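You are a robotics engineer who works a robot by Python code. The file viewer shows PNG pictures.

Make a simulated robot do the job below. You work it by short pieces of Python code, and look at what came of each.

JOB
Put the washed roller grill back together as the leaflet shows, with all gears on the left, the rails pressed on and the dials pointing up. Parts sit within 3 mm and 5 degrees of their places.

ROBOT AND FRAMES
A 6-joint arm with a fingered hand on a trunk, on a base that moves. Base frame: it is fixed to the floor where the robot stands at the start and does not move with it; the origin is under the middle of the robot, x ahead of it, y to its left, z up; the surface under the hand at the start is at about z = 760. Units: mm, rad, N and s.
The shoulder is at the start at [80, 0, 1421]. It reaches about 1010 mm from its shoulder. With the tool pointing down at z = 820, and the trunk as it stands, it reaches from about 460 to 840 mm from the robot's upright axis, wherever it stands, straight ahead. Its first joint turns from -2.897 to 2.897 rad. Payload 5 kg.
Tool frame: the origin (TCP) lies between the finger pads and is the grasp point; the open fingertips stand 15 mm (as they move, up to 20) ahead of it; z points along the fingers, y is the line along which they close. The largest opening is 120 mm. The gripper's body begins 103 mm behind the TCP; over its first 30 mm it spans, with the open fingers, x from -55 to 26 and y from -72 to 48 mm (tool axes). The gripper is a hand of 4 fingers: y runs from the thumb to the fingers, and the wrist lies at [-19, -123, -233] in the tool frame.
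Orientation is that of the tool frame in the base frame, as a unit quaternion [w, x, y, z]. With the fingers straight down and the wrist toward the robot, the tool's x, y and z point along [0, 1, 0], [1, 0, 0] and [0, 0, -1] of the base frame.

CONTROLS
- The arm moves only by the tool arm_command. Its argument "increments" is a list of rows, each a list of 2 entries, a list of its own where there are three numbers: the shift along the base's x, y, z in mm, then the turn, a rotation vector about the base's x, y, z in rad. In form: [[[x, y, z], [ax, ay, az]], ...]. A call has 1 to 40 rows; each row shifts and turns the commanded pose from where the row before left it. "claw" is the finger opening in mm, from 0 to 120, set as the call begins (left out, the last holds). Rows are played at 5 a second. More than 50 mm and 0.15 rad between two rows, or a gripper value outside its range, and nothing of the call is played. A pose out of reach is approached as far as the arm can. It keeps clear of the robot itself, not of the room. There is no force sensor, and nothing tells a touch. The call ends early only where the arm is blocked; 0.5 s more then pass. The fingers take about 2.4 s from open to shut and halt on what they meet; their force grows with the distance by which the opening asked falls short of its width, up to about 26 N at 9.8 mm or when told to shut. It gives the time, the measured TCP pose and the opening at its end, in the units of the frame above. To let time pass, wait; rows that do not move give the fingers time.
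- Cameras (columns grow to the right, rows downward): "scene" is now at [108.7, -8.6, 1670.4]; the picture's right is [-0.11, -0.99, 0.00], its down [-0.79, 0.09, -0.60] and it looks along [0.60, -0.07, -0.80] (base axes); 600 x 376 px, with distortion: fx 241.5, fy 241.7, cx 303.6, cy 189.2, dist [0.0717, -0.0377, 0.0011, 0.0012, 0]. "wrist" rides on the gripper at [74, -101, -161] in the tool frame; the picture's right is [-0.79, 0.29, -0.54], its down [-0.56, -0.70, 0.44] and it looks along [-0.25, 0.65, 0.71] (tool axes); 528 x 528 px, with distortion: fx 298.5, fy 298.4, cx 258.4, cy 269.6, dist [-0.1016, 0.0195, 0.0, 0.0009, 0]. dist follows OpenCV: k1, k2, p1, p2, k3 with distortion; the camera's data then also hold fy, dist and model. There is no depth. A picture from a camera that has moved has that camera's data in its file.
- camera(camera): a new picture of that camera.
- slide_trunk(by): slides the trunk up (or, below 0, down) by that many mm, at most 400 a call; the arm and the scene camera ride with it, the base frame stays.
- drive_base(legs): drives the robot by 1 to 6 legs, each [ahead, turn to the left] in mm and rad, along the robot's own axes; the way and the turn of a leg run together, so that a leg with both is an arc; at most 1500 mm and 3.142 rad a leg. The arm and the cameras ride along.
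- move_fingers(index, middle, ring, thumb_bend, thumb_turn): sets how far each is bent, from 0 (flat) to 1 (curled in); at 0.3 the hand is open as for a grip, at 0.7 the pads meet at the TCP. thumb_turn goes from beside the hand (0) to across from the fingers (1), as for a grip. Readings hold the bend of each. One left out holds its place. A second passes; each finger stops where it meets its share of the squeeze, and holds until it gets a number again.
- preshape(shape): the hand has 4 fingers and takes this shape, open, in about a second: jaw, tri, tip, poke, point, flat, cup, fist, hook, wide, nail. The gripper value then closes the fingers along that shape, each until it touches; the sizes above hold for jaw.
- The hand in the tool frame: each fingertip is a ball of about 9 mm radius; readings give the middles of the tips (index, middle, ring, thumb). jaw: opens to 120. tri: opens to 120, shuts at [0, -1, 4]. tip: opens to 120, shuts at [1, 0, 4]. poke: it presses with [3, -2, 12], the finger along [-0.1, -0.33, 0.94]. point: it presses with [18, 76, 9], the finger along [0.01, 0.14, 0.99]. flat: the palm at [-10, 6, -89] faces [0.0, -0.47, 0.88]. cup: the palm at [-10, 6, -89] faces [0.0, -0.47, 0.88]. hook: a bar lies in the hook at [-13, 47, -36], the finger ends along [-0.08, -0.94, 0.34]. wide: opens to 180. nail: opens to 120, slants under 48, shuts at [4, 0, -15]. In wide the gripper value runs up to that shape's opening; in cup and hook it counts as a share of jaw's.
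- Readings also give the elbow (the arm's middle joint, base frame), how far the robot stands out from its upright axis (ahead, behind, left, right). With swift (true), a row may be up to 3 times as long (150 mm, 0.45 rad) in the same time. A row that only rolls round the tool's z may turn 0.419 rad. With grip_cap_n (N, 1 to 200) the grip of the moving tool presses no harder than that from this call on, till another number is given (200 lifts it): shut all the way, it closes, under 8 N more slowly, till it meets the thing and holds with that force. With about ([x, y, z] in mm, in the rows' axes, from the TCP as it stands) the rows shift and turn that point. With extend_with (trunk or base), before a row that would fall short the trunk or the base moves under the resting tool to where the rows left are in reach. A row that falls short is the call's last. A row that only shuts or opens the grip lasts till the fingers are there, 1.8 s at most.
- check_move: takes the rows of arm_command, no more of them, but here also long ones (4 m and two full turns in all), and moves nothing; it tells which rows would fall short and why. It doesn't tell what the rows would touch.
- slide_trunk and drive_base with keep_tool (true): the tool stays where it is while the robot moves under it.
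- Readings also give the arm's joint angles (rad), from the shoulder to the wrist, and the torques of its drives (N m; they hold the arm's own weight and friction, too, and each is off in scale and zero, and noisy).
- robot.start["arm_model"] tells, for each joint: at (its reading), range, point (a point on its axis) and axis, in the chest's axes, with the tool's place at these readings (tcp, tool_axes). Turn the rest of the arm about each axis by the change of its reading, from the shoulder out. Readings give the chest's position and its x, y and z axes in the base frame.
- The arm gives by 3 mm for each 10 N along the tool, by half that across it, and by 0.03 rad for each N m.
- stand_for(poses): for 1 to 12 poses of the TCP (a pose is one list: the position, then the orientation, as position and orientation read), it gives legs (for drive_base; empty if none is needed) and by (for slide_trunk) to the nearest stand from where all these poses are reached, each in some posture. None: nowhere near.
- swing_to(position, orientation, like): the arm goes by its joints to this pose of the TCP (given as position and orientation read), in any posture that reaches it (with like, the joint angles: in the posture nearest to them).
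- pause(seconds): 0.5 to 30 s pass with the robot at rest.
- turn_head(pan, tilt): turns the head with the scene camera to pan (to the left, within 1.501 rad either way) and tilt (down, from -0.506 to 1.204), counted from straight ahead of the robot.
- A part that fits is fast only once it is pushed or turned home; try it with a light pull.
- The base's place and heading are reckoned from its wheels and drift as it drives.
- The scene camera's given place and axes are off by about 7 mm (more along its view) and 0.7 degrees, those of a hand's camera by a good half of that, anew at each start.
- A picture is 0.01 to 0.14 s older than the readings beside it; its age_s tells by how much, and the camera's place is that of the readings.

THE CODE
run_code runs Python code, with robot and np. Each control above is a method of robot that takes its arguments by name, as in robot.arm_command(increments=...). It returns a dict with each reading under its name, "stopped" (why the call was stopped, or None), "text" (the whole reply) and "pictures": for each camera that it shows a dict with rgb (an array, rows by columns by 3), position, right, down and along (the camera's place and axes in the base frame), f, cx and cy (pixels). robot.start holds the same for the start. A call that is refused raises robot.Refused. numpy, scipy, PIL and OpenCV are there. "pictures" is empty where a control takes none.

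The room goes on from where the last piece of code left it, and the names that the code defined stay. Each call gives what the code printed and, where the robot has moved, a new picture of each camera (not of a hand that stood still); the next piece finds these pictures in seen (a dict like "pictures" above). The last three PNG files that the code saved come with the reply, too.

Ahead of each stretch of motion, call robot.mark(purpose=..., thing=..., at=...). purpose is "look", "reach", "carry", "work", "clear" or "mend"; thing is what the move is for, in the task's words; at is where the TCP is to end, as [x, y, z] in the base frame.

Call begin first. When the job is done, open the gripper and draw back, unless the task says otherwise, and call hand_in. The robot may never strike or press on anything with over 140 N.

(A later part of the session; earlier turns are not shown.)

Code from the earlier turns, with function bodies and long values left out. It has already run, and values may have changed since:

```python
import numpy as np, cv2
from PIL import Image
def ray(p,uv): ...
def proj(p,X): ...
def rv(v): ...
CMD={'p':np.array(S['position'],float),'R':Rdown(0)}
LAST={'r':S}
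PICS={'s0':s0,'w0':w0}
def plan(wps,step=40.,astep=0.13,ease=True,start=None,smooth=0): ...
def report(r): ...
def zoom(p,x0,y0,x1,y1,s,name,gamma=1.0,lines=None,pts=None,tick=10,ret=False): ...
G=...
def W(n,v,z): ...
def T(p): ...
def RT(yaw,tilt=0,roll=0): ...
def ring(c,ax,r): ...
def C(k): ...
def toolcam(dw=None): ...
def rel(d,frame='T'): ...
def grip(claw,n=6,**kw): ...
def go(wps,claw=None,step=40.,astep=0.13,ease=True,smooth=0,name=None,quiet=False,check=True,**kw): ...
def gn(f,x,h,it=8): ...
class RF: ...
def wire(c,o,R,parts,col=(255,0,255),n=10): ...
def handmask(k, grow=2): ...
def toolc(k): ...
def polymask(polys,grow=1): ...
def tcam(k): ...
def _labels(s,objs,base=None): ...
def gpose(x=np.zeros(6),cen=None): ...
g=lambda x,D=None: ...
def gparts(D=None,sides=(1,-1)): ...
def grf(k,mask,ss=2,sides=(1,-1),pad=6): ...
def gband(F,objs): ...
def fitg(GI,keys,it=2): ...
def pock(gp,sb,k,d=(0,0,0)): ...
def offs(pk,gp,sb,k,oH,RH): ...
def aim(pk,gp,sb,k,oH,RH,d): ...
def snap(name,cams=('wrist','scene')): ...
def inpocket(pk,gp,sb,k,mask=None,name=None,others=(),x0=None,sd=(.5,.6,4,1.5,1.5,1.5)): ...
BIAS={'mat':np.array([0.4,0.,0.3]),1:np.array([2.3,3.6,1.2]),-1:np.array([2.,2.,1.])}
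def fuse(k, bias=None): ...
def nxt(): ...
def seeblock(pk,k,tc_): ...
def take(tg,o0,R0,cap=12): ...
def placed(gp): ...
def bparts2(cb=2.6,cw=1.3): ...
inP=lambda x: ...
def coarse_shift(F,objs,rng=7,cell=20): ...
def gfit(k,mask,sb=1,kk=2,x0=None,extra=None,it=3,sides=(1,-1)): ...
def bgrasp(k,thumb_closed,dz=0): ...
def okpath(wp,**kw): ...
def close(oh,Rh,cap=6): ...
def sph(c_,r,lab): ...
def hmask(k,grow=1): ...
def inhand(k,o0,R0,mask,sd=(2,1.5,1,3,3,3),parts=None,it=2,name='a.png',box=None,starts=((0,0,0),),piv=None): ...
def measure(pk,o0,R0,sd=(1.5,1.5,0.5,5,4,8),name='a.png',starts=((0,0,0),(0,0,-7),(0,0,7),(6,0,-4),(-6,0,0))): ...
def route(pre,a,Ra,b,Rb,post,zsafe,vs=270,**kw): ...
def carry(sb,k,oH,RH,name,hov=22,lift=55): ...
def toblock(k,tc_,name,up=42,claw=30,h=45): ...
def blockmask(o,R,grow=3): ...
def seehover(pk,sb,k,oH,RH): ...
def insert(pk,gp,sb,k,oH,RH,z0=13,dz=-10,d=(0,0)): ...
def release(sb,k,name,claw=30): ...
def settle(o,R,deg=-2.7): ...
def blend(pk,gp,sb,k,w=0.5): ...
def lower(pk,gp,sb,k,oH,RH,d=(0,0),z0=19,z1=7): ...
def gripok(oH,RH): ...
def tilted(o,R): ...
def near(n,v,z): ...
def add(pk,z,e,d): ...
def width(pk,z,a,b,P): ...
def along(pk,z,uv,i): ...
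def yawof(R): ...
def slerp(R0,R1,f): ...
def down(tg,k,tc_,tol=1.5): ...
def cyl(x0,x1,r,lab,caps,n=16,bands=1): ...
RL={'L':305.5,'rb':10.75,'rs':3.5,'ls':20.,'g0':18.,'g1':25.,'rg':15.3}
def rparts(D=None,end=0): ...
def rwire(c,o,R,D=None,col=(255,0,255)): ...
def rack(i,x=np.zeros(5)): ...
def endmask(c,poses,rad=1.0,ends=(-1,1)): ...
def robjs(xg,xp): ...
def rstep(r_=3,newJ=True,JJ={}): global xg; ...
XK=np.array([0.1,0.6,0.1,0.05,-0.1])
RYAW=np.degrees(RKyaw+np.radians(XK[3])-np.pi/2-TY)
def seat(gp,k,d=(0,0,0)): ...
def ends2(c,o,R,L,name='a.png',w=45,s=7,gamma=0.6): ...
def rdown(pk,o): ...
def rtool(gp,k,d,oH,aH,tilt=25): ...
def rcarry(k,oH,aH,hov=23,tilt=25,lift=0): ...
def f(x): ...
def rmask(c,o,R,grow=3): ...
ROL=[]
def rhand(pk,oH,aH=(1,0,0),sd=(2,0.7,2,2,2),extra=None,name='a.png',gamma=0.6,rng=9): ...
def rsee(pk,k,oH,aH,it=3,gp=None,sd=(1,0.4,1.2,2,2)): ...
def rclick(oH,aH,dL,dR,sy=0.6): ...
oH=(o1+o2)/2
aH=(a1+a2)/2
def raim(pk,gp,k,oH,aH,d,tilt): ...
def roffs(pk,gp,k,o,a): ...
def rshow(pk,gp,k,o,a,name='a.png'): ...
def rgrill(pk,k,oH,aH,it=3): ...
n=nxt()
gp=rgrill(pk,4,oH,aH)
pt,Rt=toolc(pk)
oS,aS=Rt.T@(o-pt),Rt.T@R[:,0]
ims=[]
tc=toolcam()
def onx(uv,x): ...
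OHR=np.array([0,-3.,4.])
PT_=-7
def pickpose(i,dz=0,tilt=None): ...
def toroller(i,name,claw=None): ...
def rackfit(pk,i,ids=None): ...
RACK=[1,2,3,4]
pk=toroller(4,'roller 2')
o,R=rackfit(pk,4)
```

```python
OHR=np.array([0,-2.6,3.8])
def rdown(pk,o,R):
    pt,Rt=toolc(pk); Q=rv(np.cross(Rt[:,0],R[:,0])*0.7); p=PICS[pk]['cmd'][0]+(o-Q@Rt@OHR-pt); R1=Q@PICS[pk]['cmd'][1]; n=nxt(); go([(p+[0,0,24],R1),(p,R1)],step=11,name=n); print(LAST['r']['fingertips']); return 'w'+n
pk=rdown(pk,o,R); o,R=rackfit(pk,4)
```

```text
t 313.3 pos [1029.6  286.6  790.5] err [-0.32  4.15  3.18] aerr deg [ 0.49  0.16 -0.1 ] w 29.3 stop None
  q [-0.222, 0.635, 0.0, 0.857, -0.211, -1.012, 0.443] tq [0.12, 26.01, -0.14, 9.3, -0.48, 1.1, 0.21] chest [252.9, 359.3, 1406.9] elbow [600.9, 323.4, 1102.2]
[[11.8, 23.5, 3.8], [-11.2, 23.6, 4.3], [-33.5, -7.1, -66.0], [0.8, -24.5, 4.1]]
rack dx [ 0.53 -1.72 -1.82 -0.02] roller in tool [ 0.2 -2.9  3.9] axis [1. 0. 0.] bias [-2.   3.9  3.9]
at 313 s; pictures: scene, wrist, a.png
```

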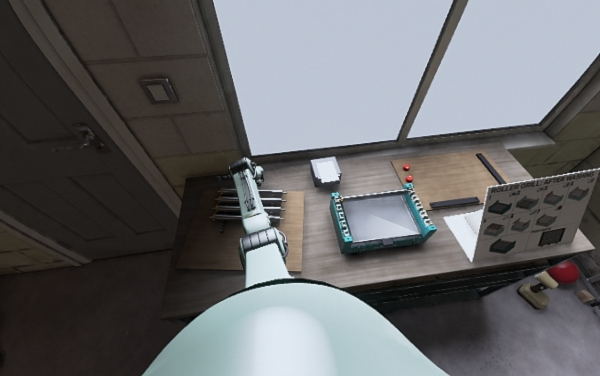

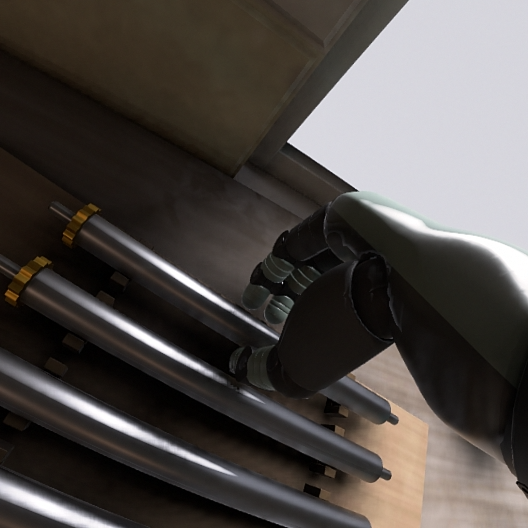

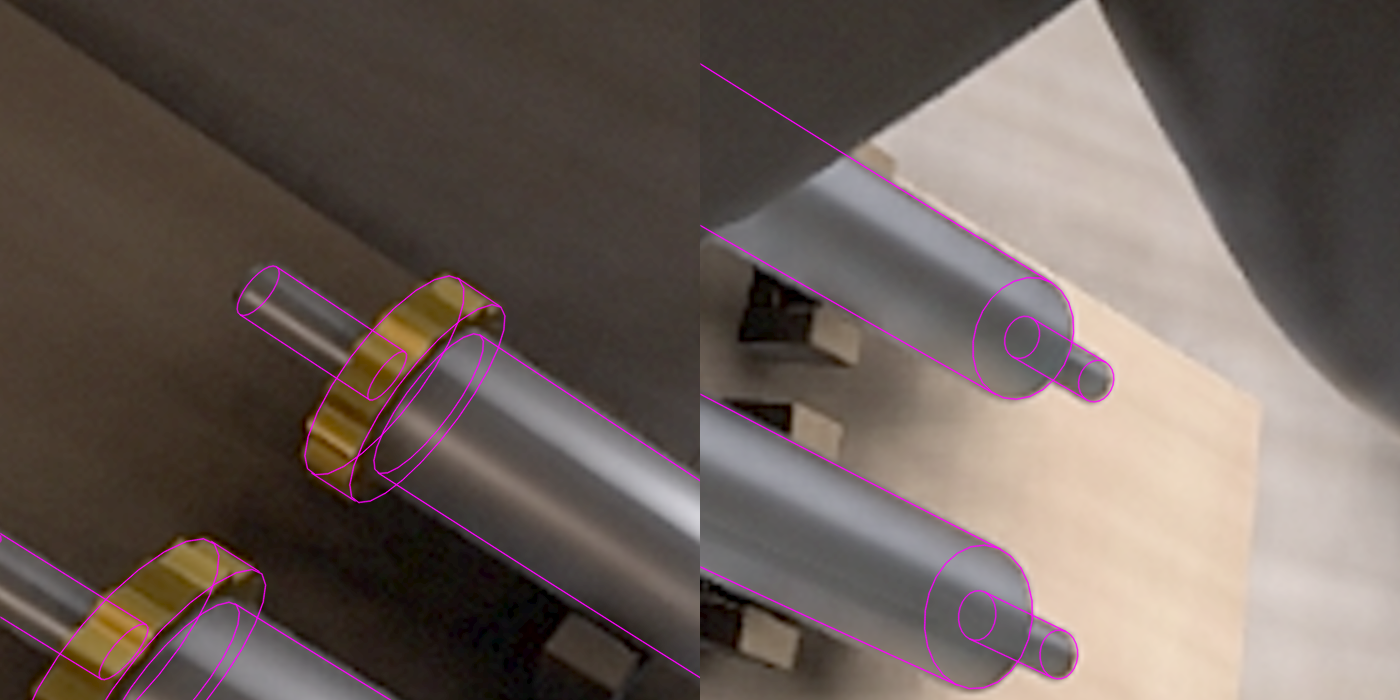

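```python
grip(0,1,grip_cap_n=18)
robot.mark(purpose='carry',thing='roller 2',at=seat(gpose(),3)[0].tolist())
n=nxt(); go([(rel([0,0,8]),None),(rel([0,0,28]),None)],step=10,name=n); pk='w'+n; print(LAST['r']['fingertips']); RACK.remove(4)
oH,aH=rhand(pk,np.array([0.2,-2.4,3.9]),rng=0)
```

```text
t 314.6 pos [1029.5  287.   790.5] err [-0.42  4.55  3.18] aerr deg [ 0.49  0.16 -0.1 ] w 13.3 stop None
  q [-0.222, 0.635, 0.0, 0.857, -0.211, -1.014, 0.443] tq [0.48, 26.64, -0.12, 9.91, -0.43, 1.12, 0.2] chest [252.9, 359.3, 1406.9] elbow [600.9, 323.4, 1102.2]
  tips [[11.5, 12.7, 5.3], [-11.6, 13.3, 5.0], [-33.6, -7.4, -66.7], [0.4, -22.5, 3.9]] bend [0.67, 0.67, 0.96, 0.62, 1.0]
t 316.1 pos [1029.6  285.6  816.9] err [-0.32  3.15  1.58] aerr deg [ 0.49  0.16 -0.1 ] w 13.2 stop None
  q [-0.222, 0.62, 0.0, 0.967, -0.201, -1.105, 0.421] tq [0.52, 27.54, -0.4, 9.77, -0.38, 1.01, 0.19] chest [253.2, 359.1, 1406.9] elbow [596.8, 324.0, 1098.9]
[[10.8, 13.9, 5.0], [-11.4, 12.7, 5.5], [-31.7, -6.4, -78.0], [-0.5, -22.2, 3.8]]
coarse [np.float64(0.0), np.float64(0.0)] in hand [ 0.26 -3.22  4.67] ends L [152.7  -0.5   4.1] R [-152.2   -6.     5.3] cost 0.31
at 316 s; pictures: scene, wrist, a.png
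```

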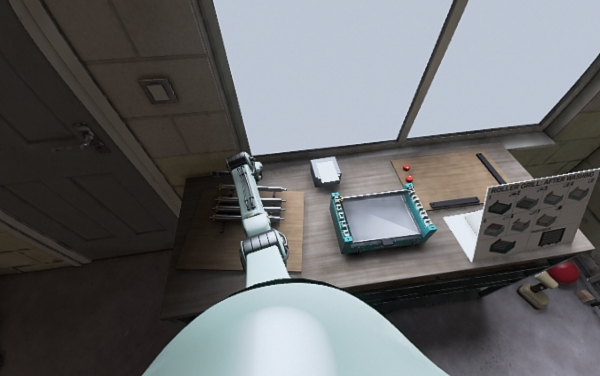

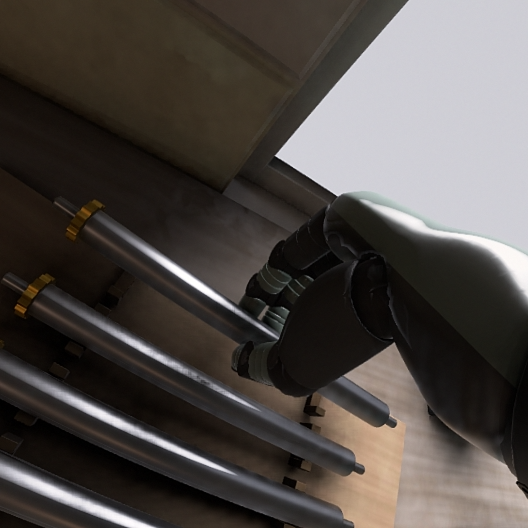

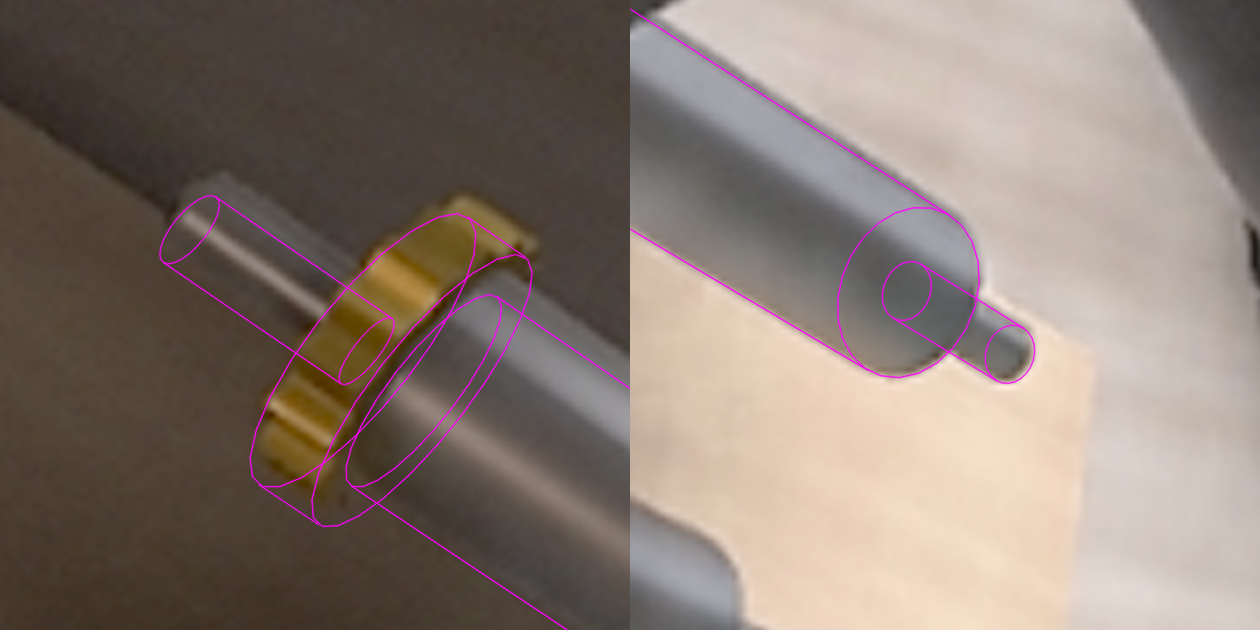

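```python
def goldshift(pk,oH,aH,rng=14):
    tc=tcam(pk); I=tc['rgb'].astype(np.float32)+3; r,g,b=I[...,0],I[...,1],I[...,2]
    gold=np.clip((0.62-b/np.maximum(r,g))/0.15,0,1)*(g/r>0.66)*(g/r<1.25); white=(I.min(2)>225); h=RL['L']/2; nv=np.array([0,0.85,-0.53]); out=[]
    for s_ in np.arange(-rng,rng+.1,0.5):
        V=np.vstack([ring(oH+aH*x+s_*nv,aH,14.7) for x in(h-RL['g1']+1,h-RL['g0'])]); M=~polymask([cv2.convexHull(proj(tc,V).astype(np.float32))[:,0]],0)
        out.append((gold[M].sum()+0.3*white[M].sum(),s_))
    out=np.array(out); w=out[:,0]>out[:,0].max()*0.97; return out[w,1].mean()
_rh=rhand
def rhand(pk,oH,aH=(1,0,0),sd=(1,0.5,1,0.7,0.7),name='a.png',**kw):
    aH=np.array(aH,float); s_=goldshift(pk,oH,aH); a=aH+s_*np.array([0,0.92,-0.39])/131; a/=np.linalg.norm(a); print('gold',s_); return _rh(pk,oH,a,sd=sd,name=name,rng=0)
oH,aH=rhand(pk,np.array([0.2,-3.0,4.0]))
_=rhand('w119',np.array([-1.68,-2.18,2.07]),name='b.png')
```

```text
gold -13.5
coarse [np.float64(0.0), np.float64(0.0)] in hand [-0.42 -2.06  3.07] ends L [151.2 -16.6  10.3] R [-152.1   12.5   -4.2] cost 0.14
gold -2.75
coarse [np.float64(0.0), np.float64(0.0)] in hand [-2.24 -2.41  1.49] ends L [150.2  -7.   -0.6] R [-154.7    2.1    3.6] cost 1.15
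at 316 s; pictures: a.png, b.png
```

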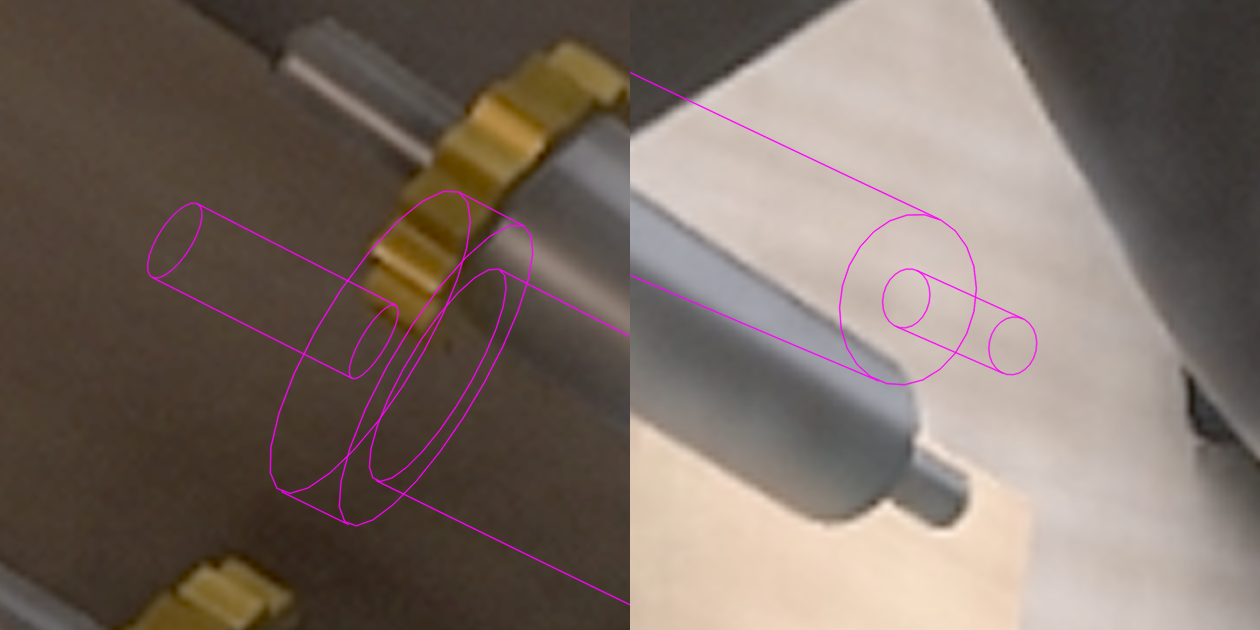

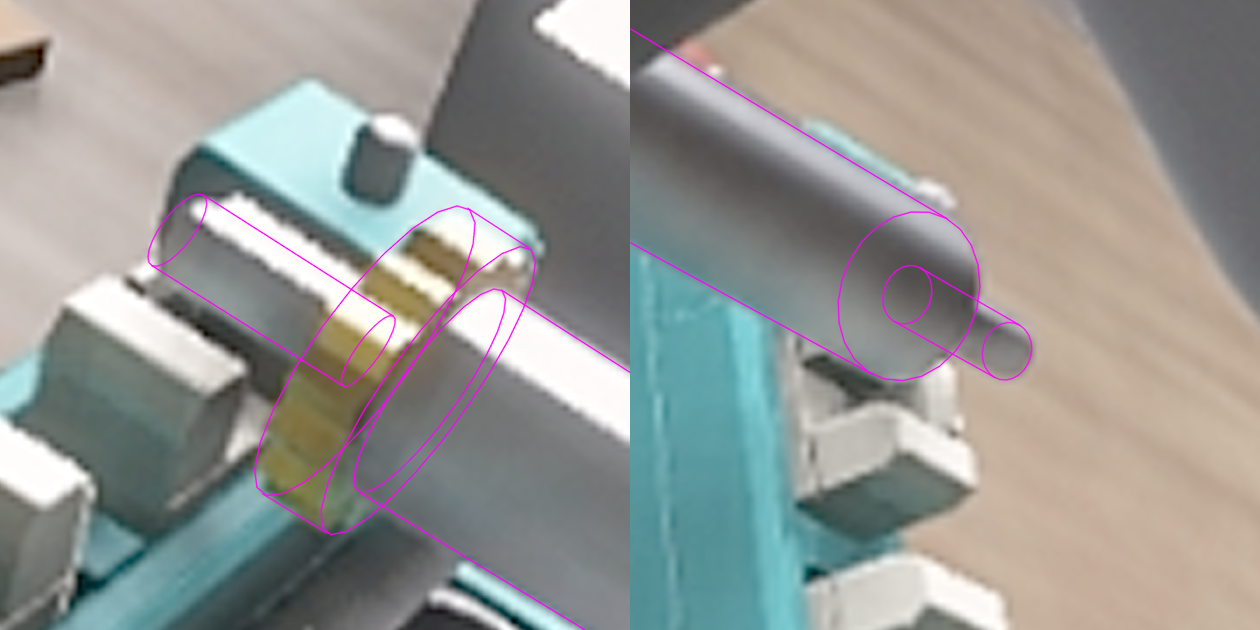

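```python
def goldmap(I):
    I=I.astype(np.float32)+3; r,g,b=I[...,0],I[...,1],I[...,2]; return np.clip(((g-b)/np.maximum(r,g)-0.27)/0.1,0,1)
def goldshift(pk,oH,aH,rng=12):
    tc=tcam(pk); gold=goldmap(tc['rgb']); white=(tc['rgb'].min(2)>225); h=RL['L']/2; nv=np.array([0,0.85,-0.53]); out=[]
    for s_ in np.arange(-rng,rng+.1,0.5):
        V=np.vstack([ring(oH+aH*x+s_*nv,aH,14.7) for x in(h-RL['g1']+1,h-RL['g0'])]); M=~polymask([cv2.convexHull(proj(tc,V).astype(np.float32))[:,0]],0)
        out.append((gold[M].sum()+0.3*white[M].sum(),s_))
    out=np.array(out); w=out[:,0]>out[:,0].max()*0.97; return out[w,1].mean()
oH,aH=rhand(pk,np.array([0.2,-3.0,4.0])); print(goldshift('w119',np.array([-1.68,-2.18,2.07]),np.array([1.,0,0])))
```

```text
gold 3.25
coarse [np.float64(0.0), np.float64(0.0)] in hand [-0.27 -2.73  3.62] ends L [152.2   0.4   1.3] R [-152.7   -5.9    5.9] cost 0.31
-3.25
at 316 s; pictures: a.png
```

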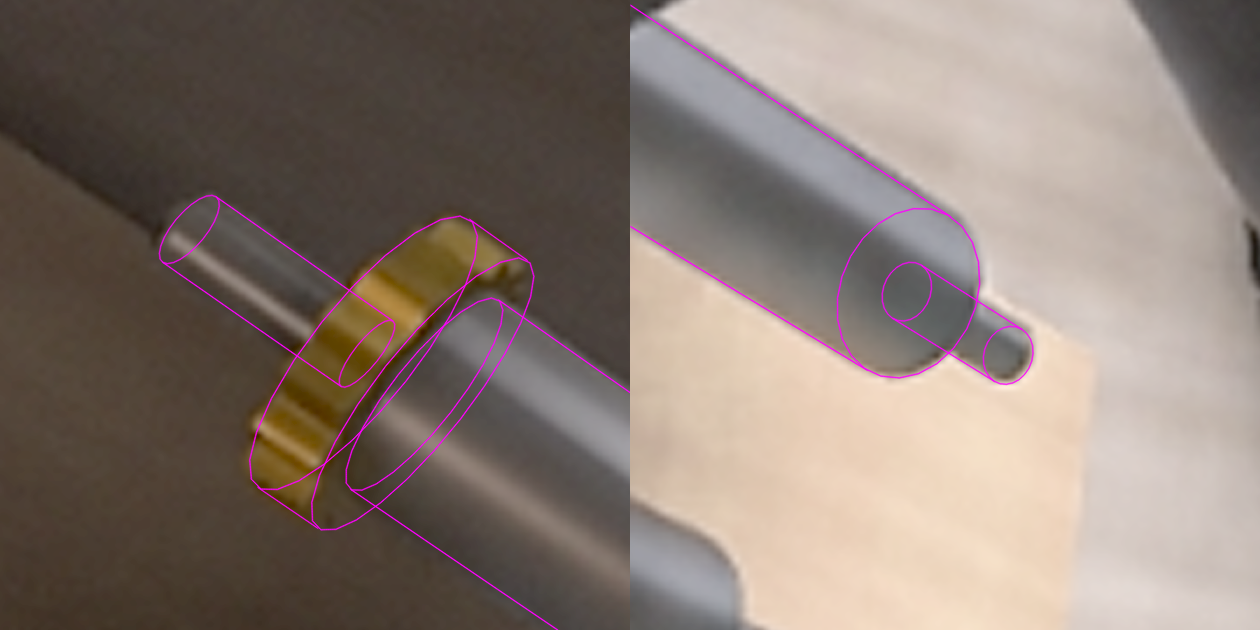

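```python
BIAS['r']=np.array([-1.5,2.2,1.0]); TILT=32
def rcarry(k,oH,aH,hov=21,lift=0):
    p,R=rtool(gpose(),k,(0,0,hov),oH,aH,TILT); p=p-BIAS['r']; A,B=T(CMD['p']),T(p); R0=CMD['R']; zt=G['zw']+72
    wp=[(rel([0,0,8]),R0),(rel([0,0,lift]),R0)] if lift else []
    for f,z in((0.03,862),(0.14,910),(0.28,zt),(0.82,zt),(0.95,zt-10)):
        q=A+(B-A)*f; q[2]=z; wp.append((W(*q),slerp(R0,R,min(1,f/0.9))))
    wp+=[(p+[0,0,12],R),(p,R)]
    for pp,RR in plan(wp,step=33,astep=0.1,smooth=1)[1]:
        for s in np.linspace(-153,153,9):
            e=T(pp+RR@(oH+aH*s))
            if 585<e[0]<815 and -140<e[1]<215 and e[2]-3.6<G['zw']+19: raise RuntimeError('low at %s'%e)
    assert okpath(wp,step=33,astep=0.1,smooth=1); n=nxt(); go(wp,step=33,astep=0.1,smooth=1,name=n); print(LAST['r']['fingertips'])
    if LAST['r']['width']<8: raise RuntimeError('lost')
    return 'w'+n
def rlook(pk,k,oH,aH):
    o,a=rhand(pk,oH,aH,sd=(0.3,0.3,0.4,0.7,0.7),name=None); gp=rgrill(pk,k,o,a); roffs(pk,gp,k,o,a); rshow(pk,gp,k,o,a); return gp,o,a
pk=rcarry(3,oH,aH); gp,o2,a2=rlook(pk,3,oH,aH)
```

```text
t 320.5 pos [ 722.3 -141.3  893.2] err [-1.87  2.52  0.84] aerr deg [0.45 0.64 0.  ] w 13.0 stop None
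  q [0.93, 0.234, 0.0, 1.475, 1.049, -1.075, -1.197] tq [0.48, 19.57, -0.08, 9.99, 1.98, 0.85, 0.24] chest [253.0, 359.0, 1406.9] elbow [373.1, 213.7, 1019.8]
[[10.8, 13.9, 5.0], [-11.3, 11.9, 4.6], [-31.7, -6.4, -78.0], [-0.5, -22.2, 3.8]]
gold -2.0
coarse [np.float64(0.0), np.float64(0.0)] in hand [ 0.3  -2.21  3.99] ends L [152.8  -0.6   3. ] R [-152.2   -3.8    5. ] cost 1.48
shift [-1. -5.] grill dx [0.11 1.83 2.19 0.28 0.34 0.29] cost 0.388
ends - seat  L [ 1.66 -0.77 17.06] R [ 1.02 -0.74 21.47] bias [-1.   0.6 -0.7]
at 320 s; pictures: scene, wrist, a.png
```

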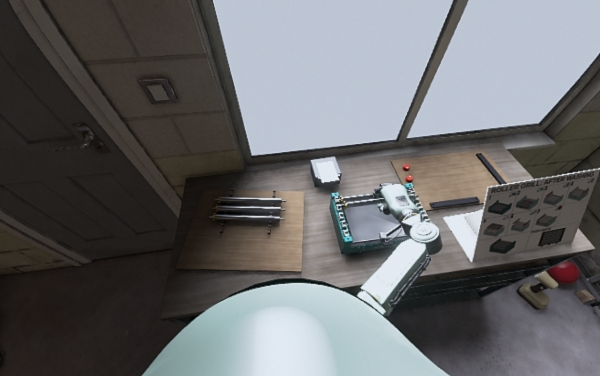

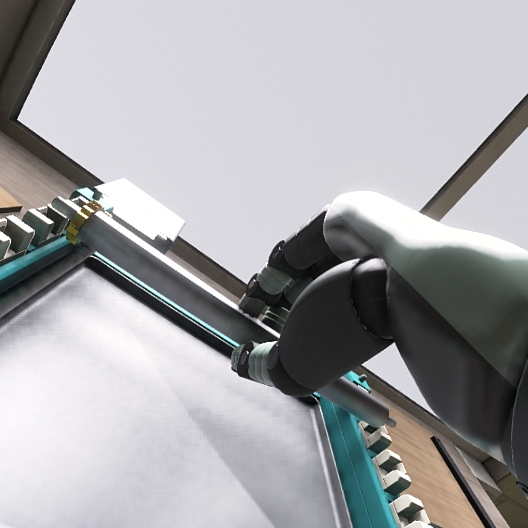

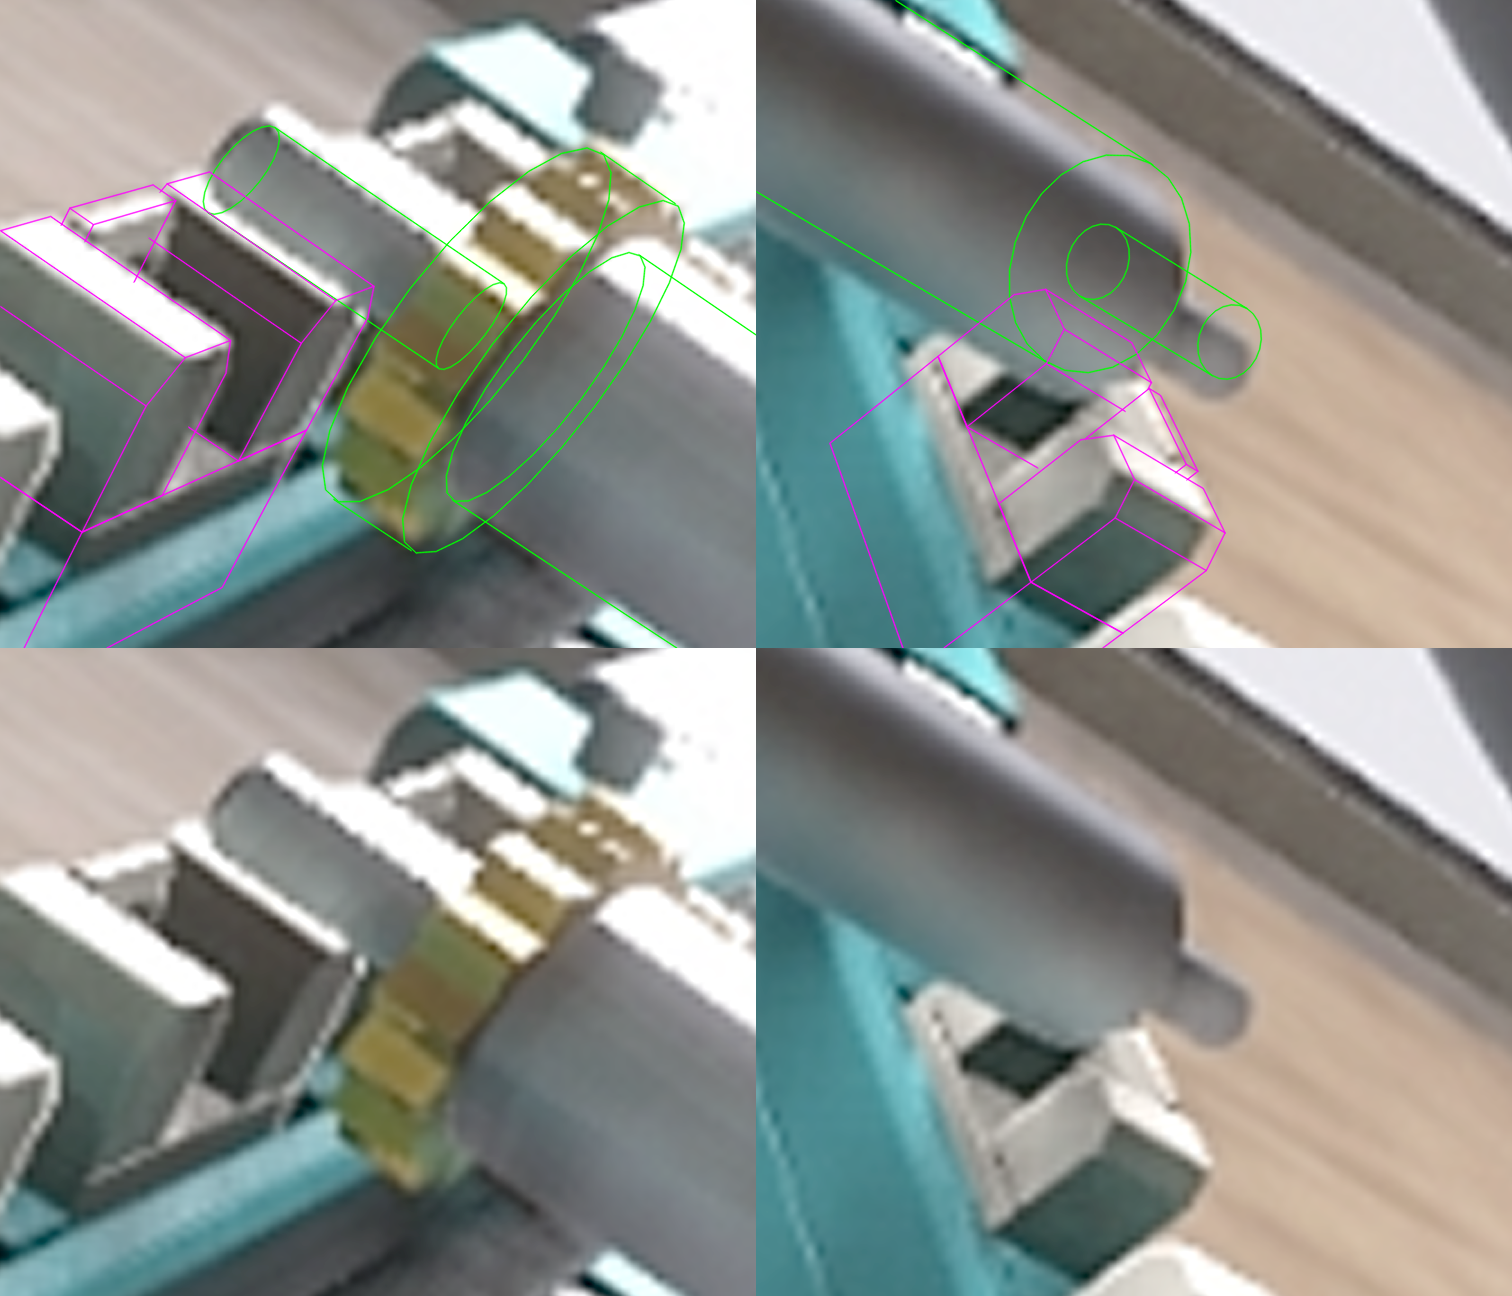

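```python
roffs(pk,gp,3,oH,aH); rshow(pk,gp,3,oH,aH)
c=C(pk); zoom(c,0,170,440,528,3.5,'b.png',0.8,lines=wire(c,*gp,gparts()[1:-2])+sum([wire(c,*q[:3],(255,0,0)) for q in placed(gp)],[]))
```

```text
ends - seat  L [ 1.66 -1.33 19.05] R [-0.26 -1.32 19.59] bias [-1.   0.6 -0.7]
at 320 s; pictures: a.png, b.png
```

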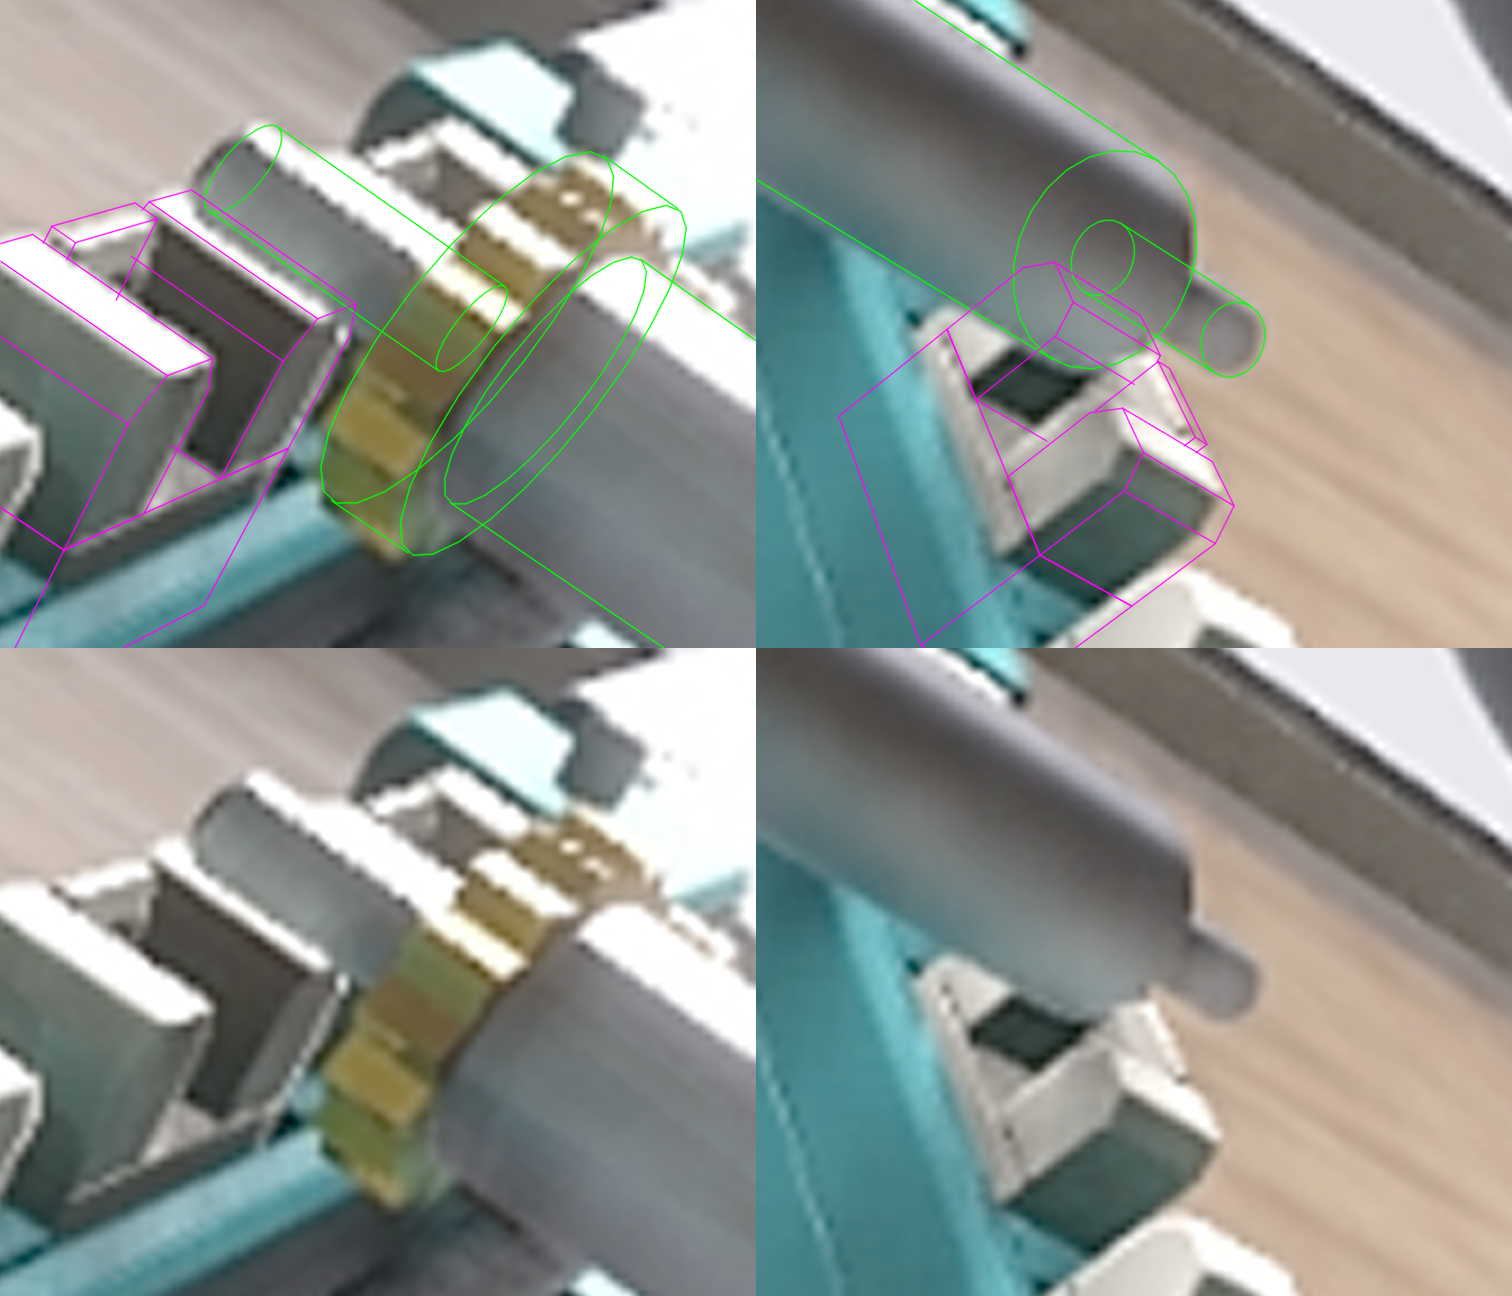

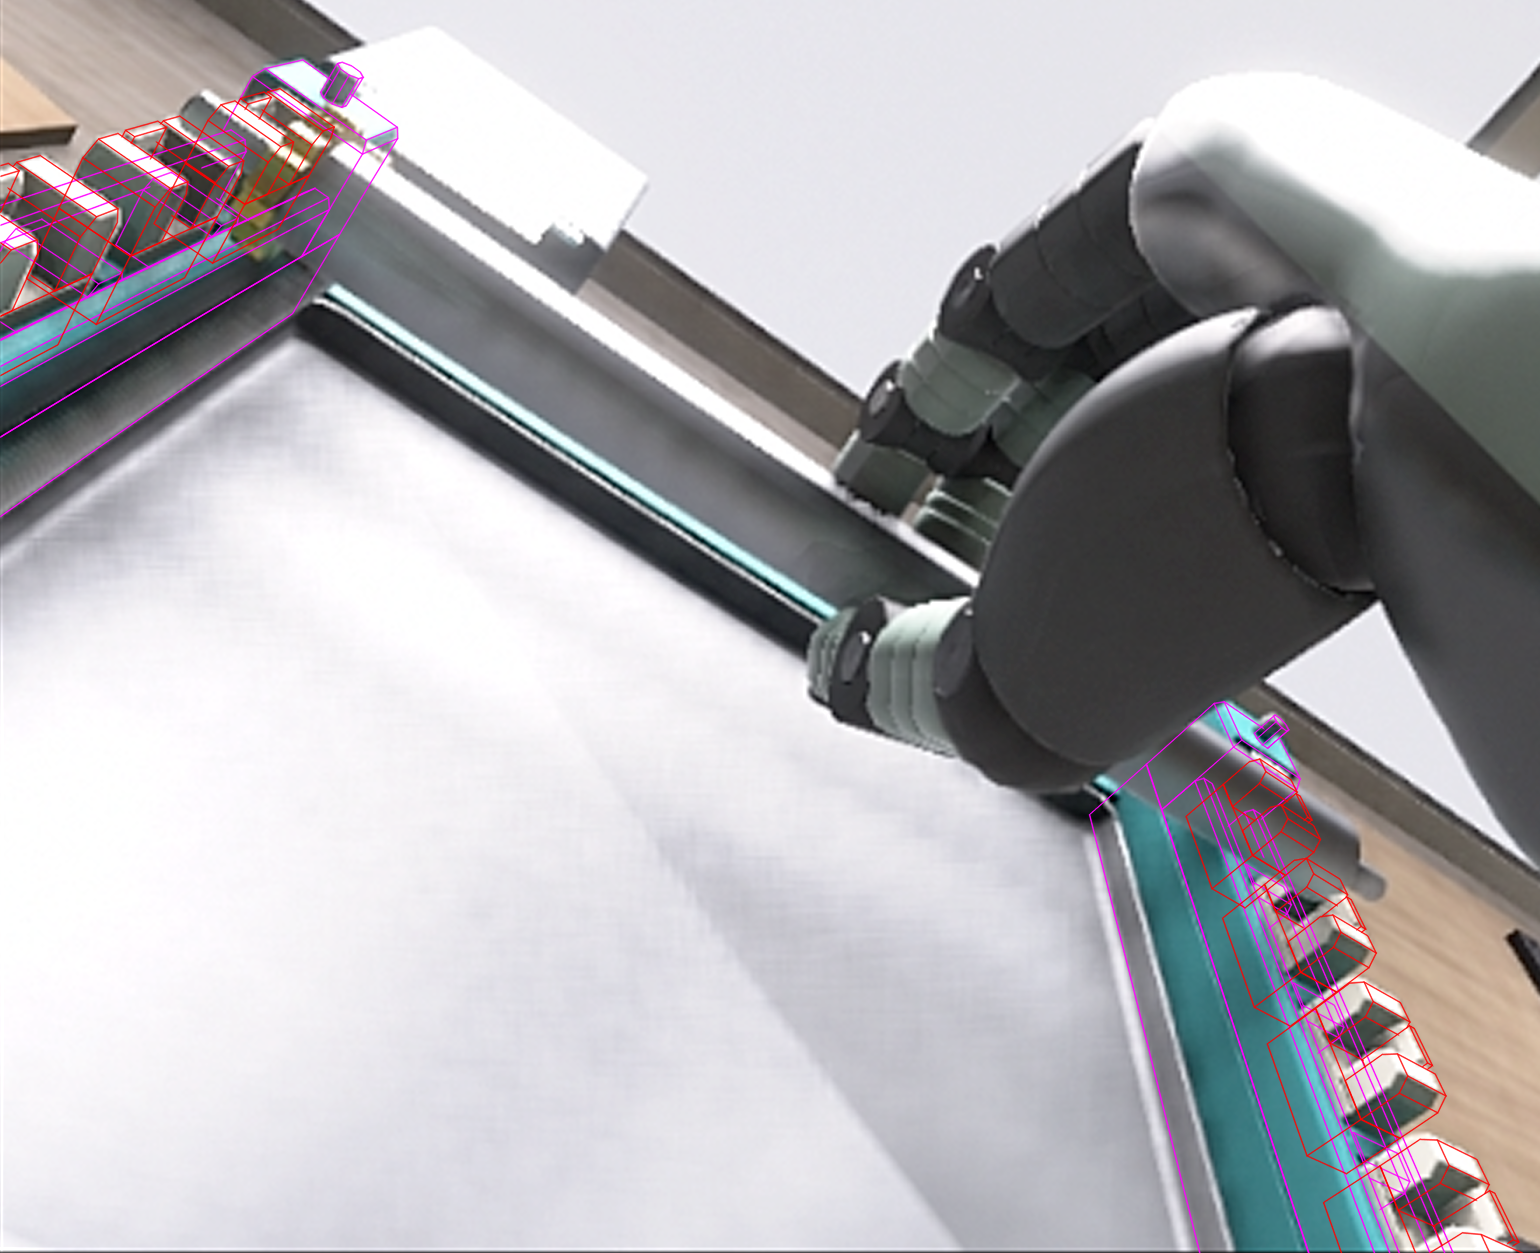

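```python
oH,aH=rclick(oH,aH,(-1.3,0.5),(-0.6,-0.3)); roffs(pk,gp,3,oH,aH)
n=nxt(); go([raim(pk,gp,3,oH,aH,(0,-0.4,15.5),TILT),raim(pk,gp,3,oH,aH,(0,-0.4,4),TILT)],step=5,astep=0.012,name=n); pk='w'+n; print(LAST['r']['fingertips'])
gp=rgrill(pk,3,oH,aH); roffs(pk,gp,3,oH,aH); rshow(pk,gp,3,oH,aH)
```

```text
click [-0.05 -3.04  3.76] [152.4  -0.5   1.2] [-152.5   -5.6    6.4] res [ 0.1  0.   0.  -0.1]
ends - seat  L [ 0.78 -1.12 18.71] R [ 0.25 -1.12 19.35] bias [-1.   0.6 -0.7]
t 322.2 pos [ 724.6 -140.7  879.8] err [0.86 2.21 2.46] aerr deg [0.14 0.41 0.02] w 12.2 stop None
  q [0.93, 0.232, 0.0, 1.431, 1.082, -1.054, -1.251] tq [1.08, 18.98, -0.28, 10.28, 1.99, 0.45, 0.21] chest [253.0, 359.0, 1406.9] elbow [376.2, 212.1, 1020.1]
[[12.0, 11.7, 4.8], [-10.5, 12.8, 5.3], [-34.1, -4.4, -78.3], [-0.5, -22.2, 3.8]]
shift [-1. -3.] grill dx [-0.8   1.32  1.55  0.31  0.15  0.37] cost 0.468
ends - seat  L [0.67 0.38 4.81] R [1.25 0.38 5.29] bias [0.1 1.1 0.4]
at 322 s; pictures: scene, wrist, a.png
```

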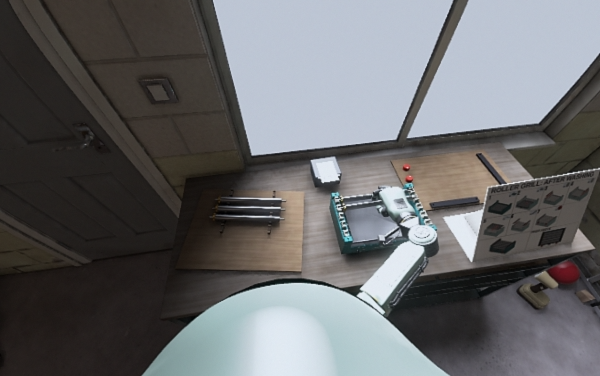

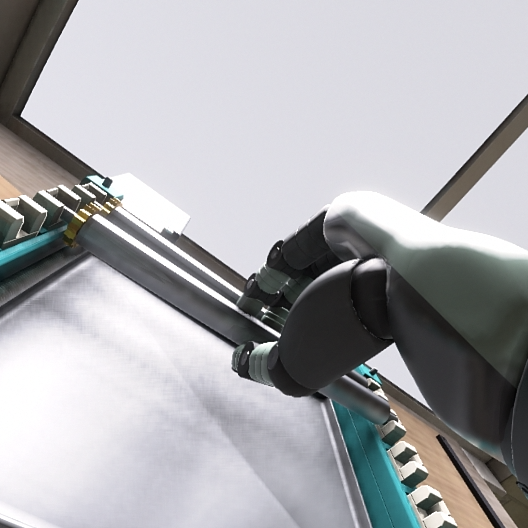

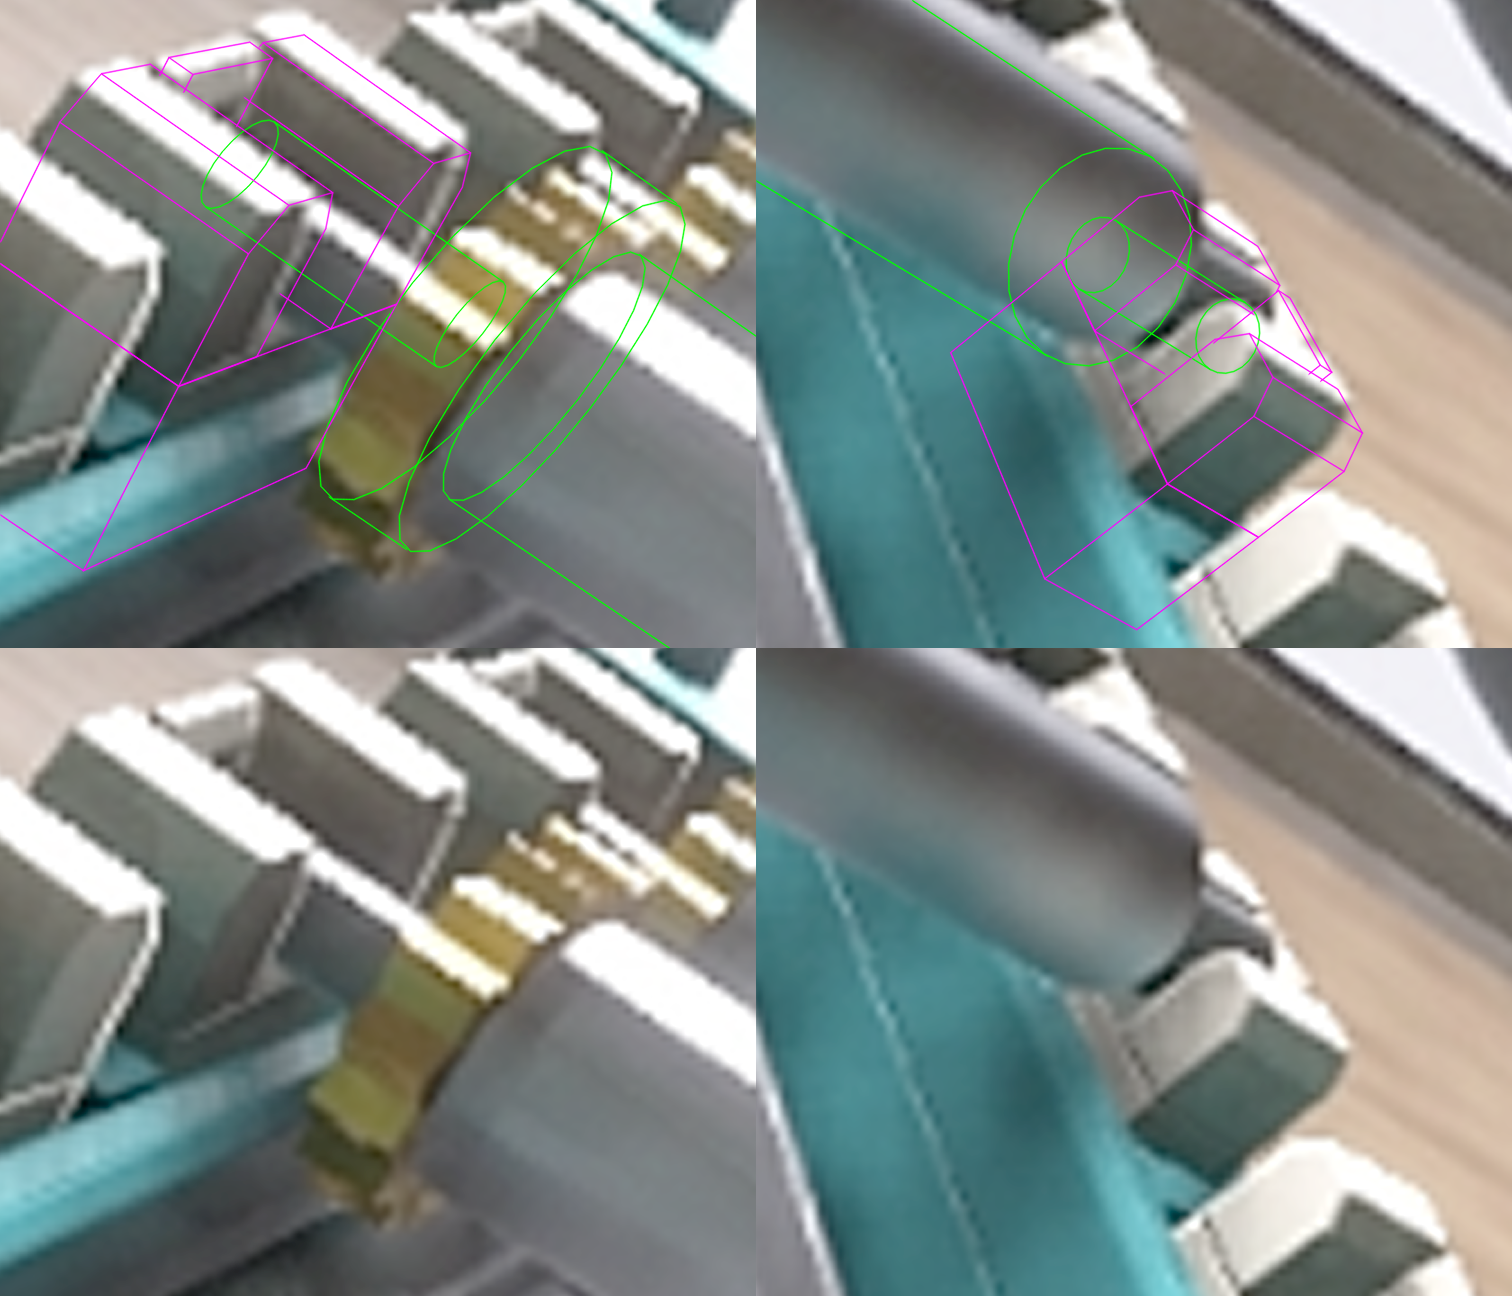

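```python
def rrelease(name,shift,claw=24):
    robot.mark(purpose='clear',thing=name,at=(CMD['p']-CMD['R'][:,2]*45).tolist()); d=-CMD['R'][:,1]*shift
    r=robot.arm_command(increments=[[(d*0.4).tolist(),[0,0,0]],[(d*0.6).tolist(),[0,0,0]],[[0,0,0],[0,0,0]],[[0,0,0],[0,0,0]]],claw=claw); LAST['r']=r; CMD['p']=CMD['p']+d; report(r); print(r['fingertips'])
    n=nxt(); snap(n); return 'w'+n
def rseat(pk,k,gp=None):
    pt,Rt=toolc(pk); o,R=seat(gpose(),k); gp=gp or rgrill(pk,k,Rt.T@(o-pt),Rt.T@R[:,0],it=4); o,R=seat(gp,k); rshow(pk,gp,k,Rt.T@(o-pt),Rt.T@R[:,0]); print('seat in tool',(Rt.T@(o-pt)).round(1)); return gp
pk=rrelease('roller 2',3.3); gp=rseat(pk,3); ROL.append(3)
```

```text
t 323.4 pos [ 721.6 -140.2  878.3] err [0.58 2.11 2.72] aerr deg [0.21 0.5  0.13] w 25.2 stop None
  q [0.937, 0.229, 0.0, 1.433, 1.086, -1.061, -1.26] tq [0.79, 18.47, -0.29, 10.0, 1.66, 0.45, 0.24] chest [252.8, 359.0, 1406.9] elbow [374.0, 215.7, 1017.1]
[[11.7, 18.6, 4.6], [-11.3, 17.9, 3.7], [-32.8, -5.5, -77.0], [-1.3, -27.6, 3.8]]
shift [-1. -4.] grill dx [-0.16  1.44  1.95  0.25  0.05  0.28] cost 0.395
seat in tool [ 0.4 -1.6  8.8]
at 323 s; pictures: scene, wrist, a.png
```

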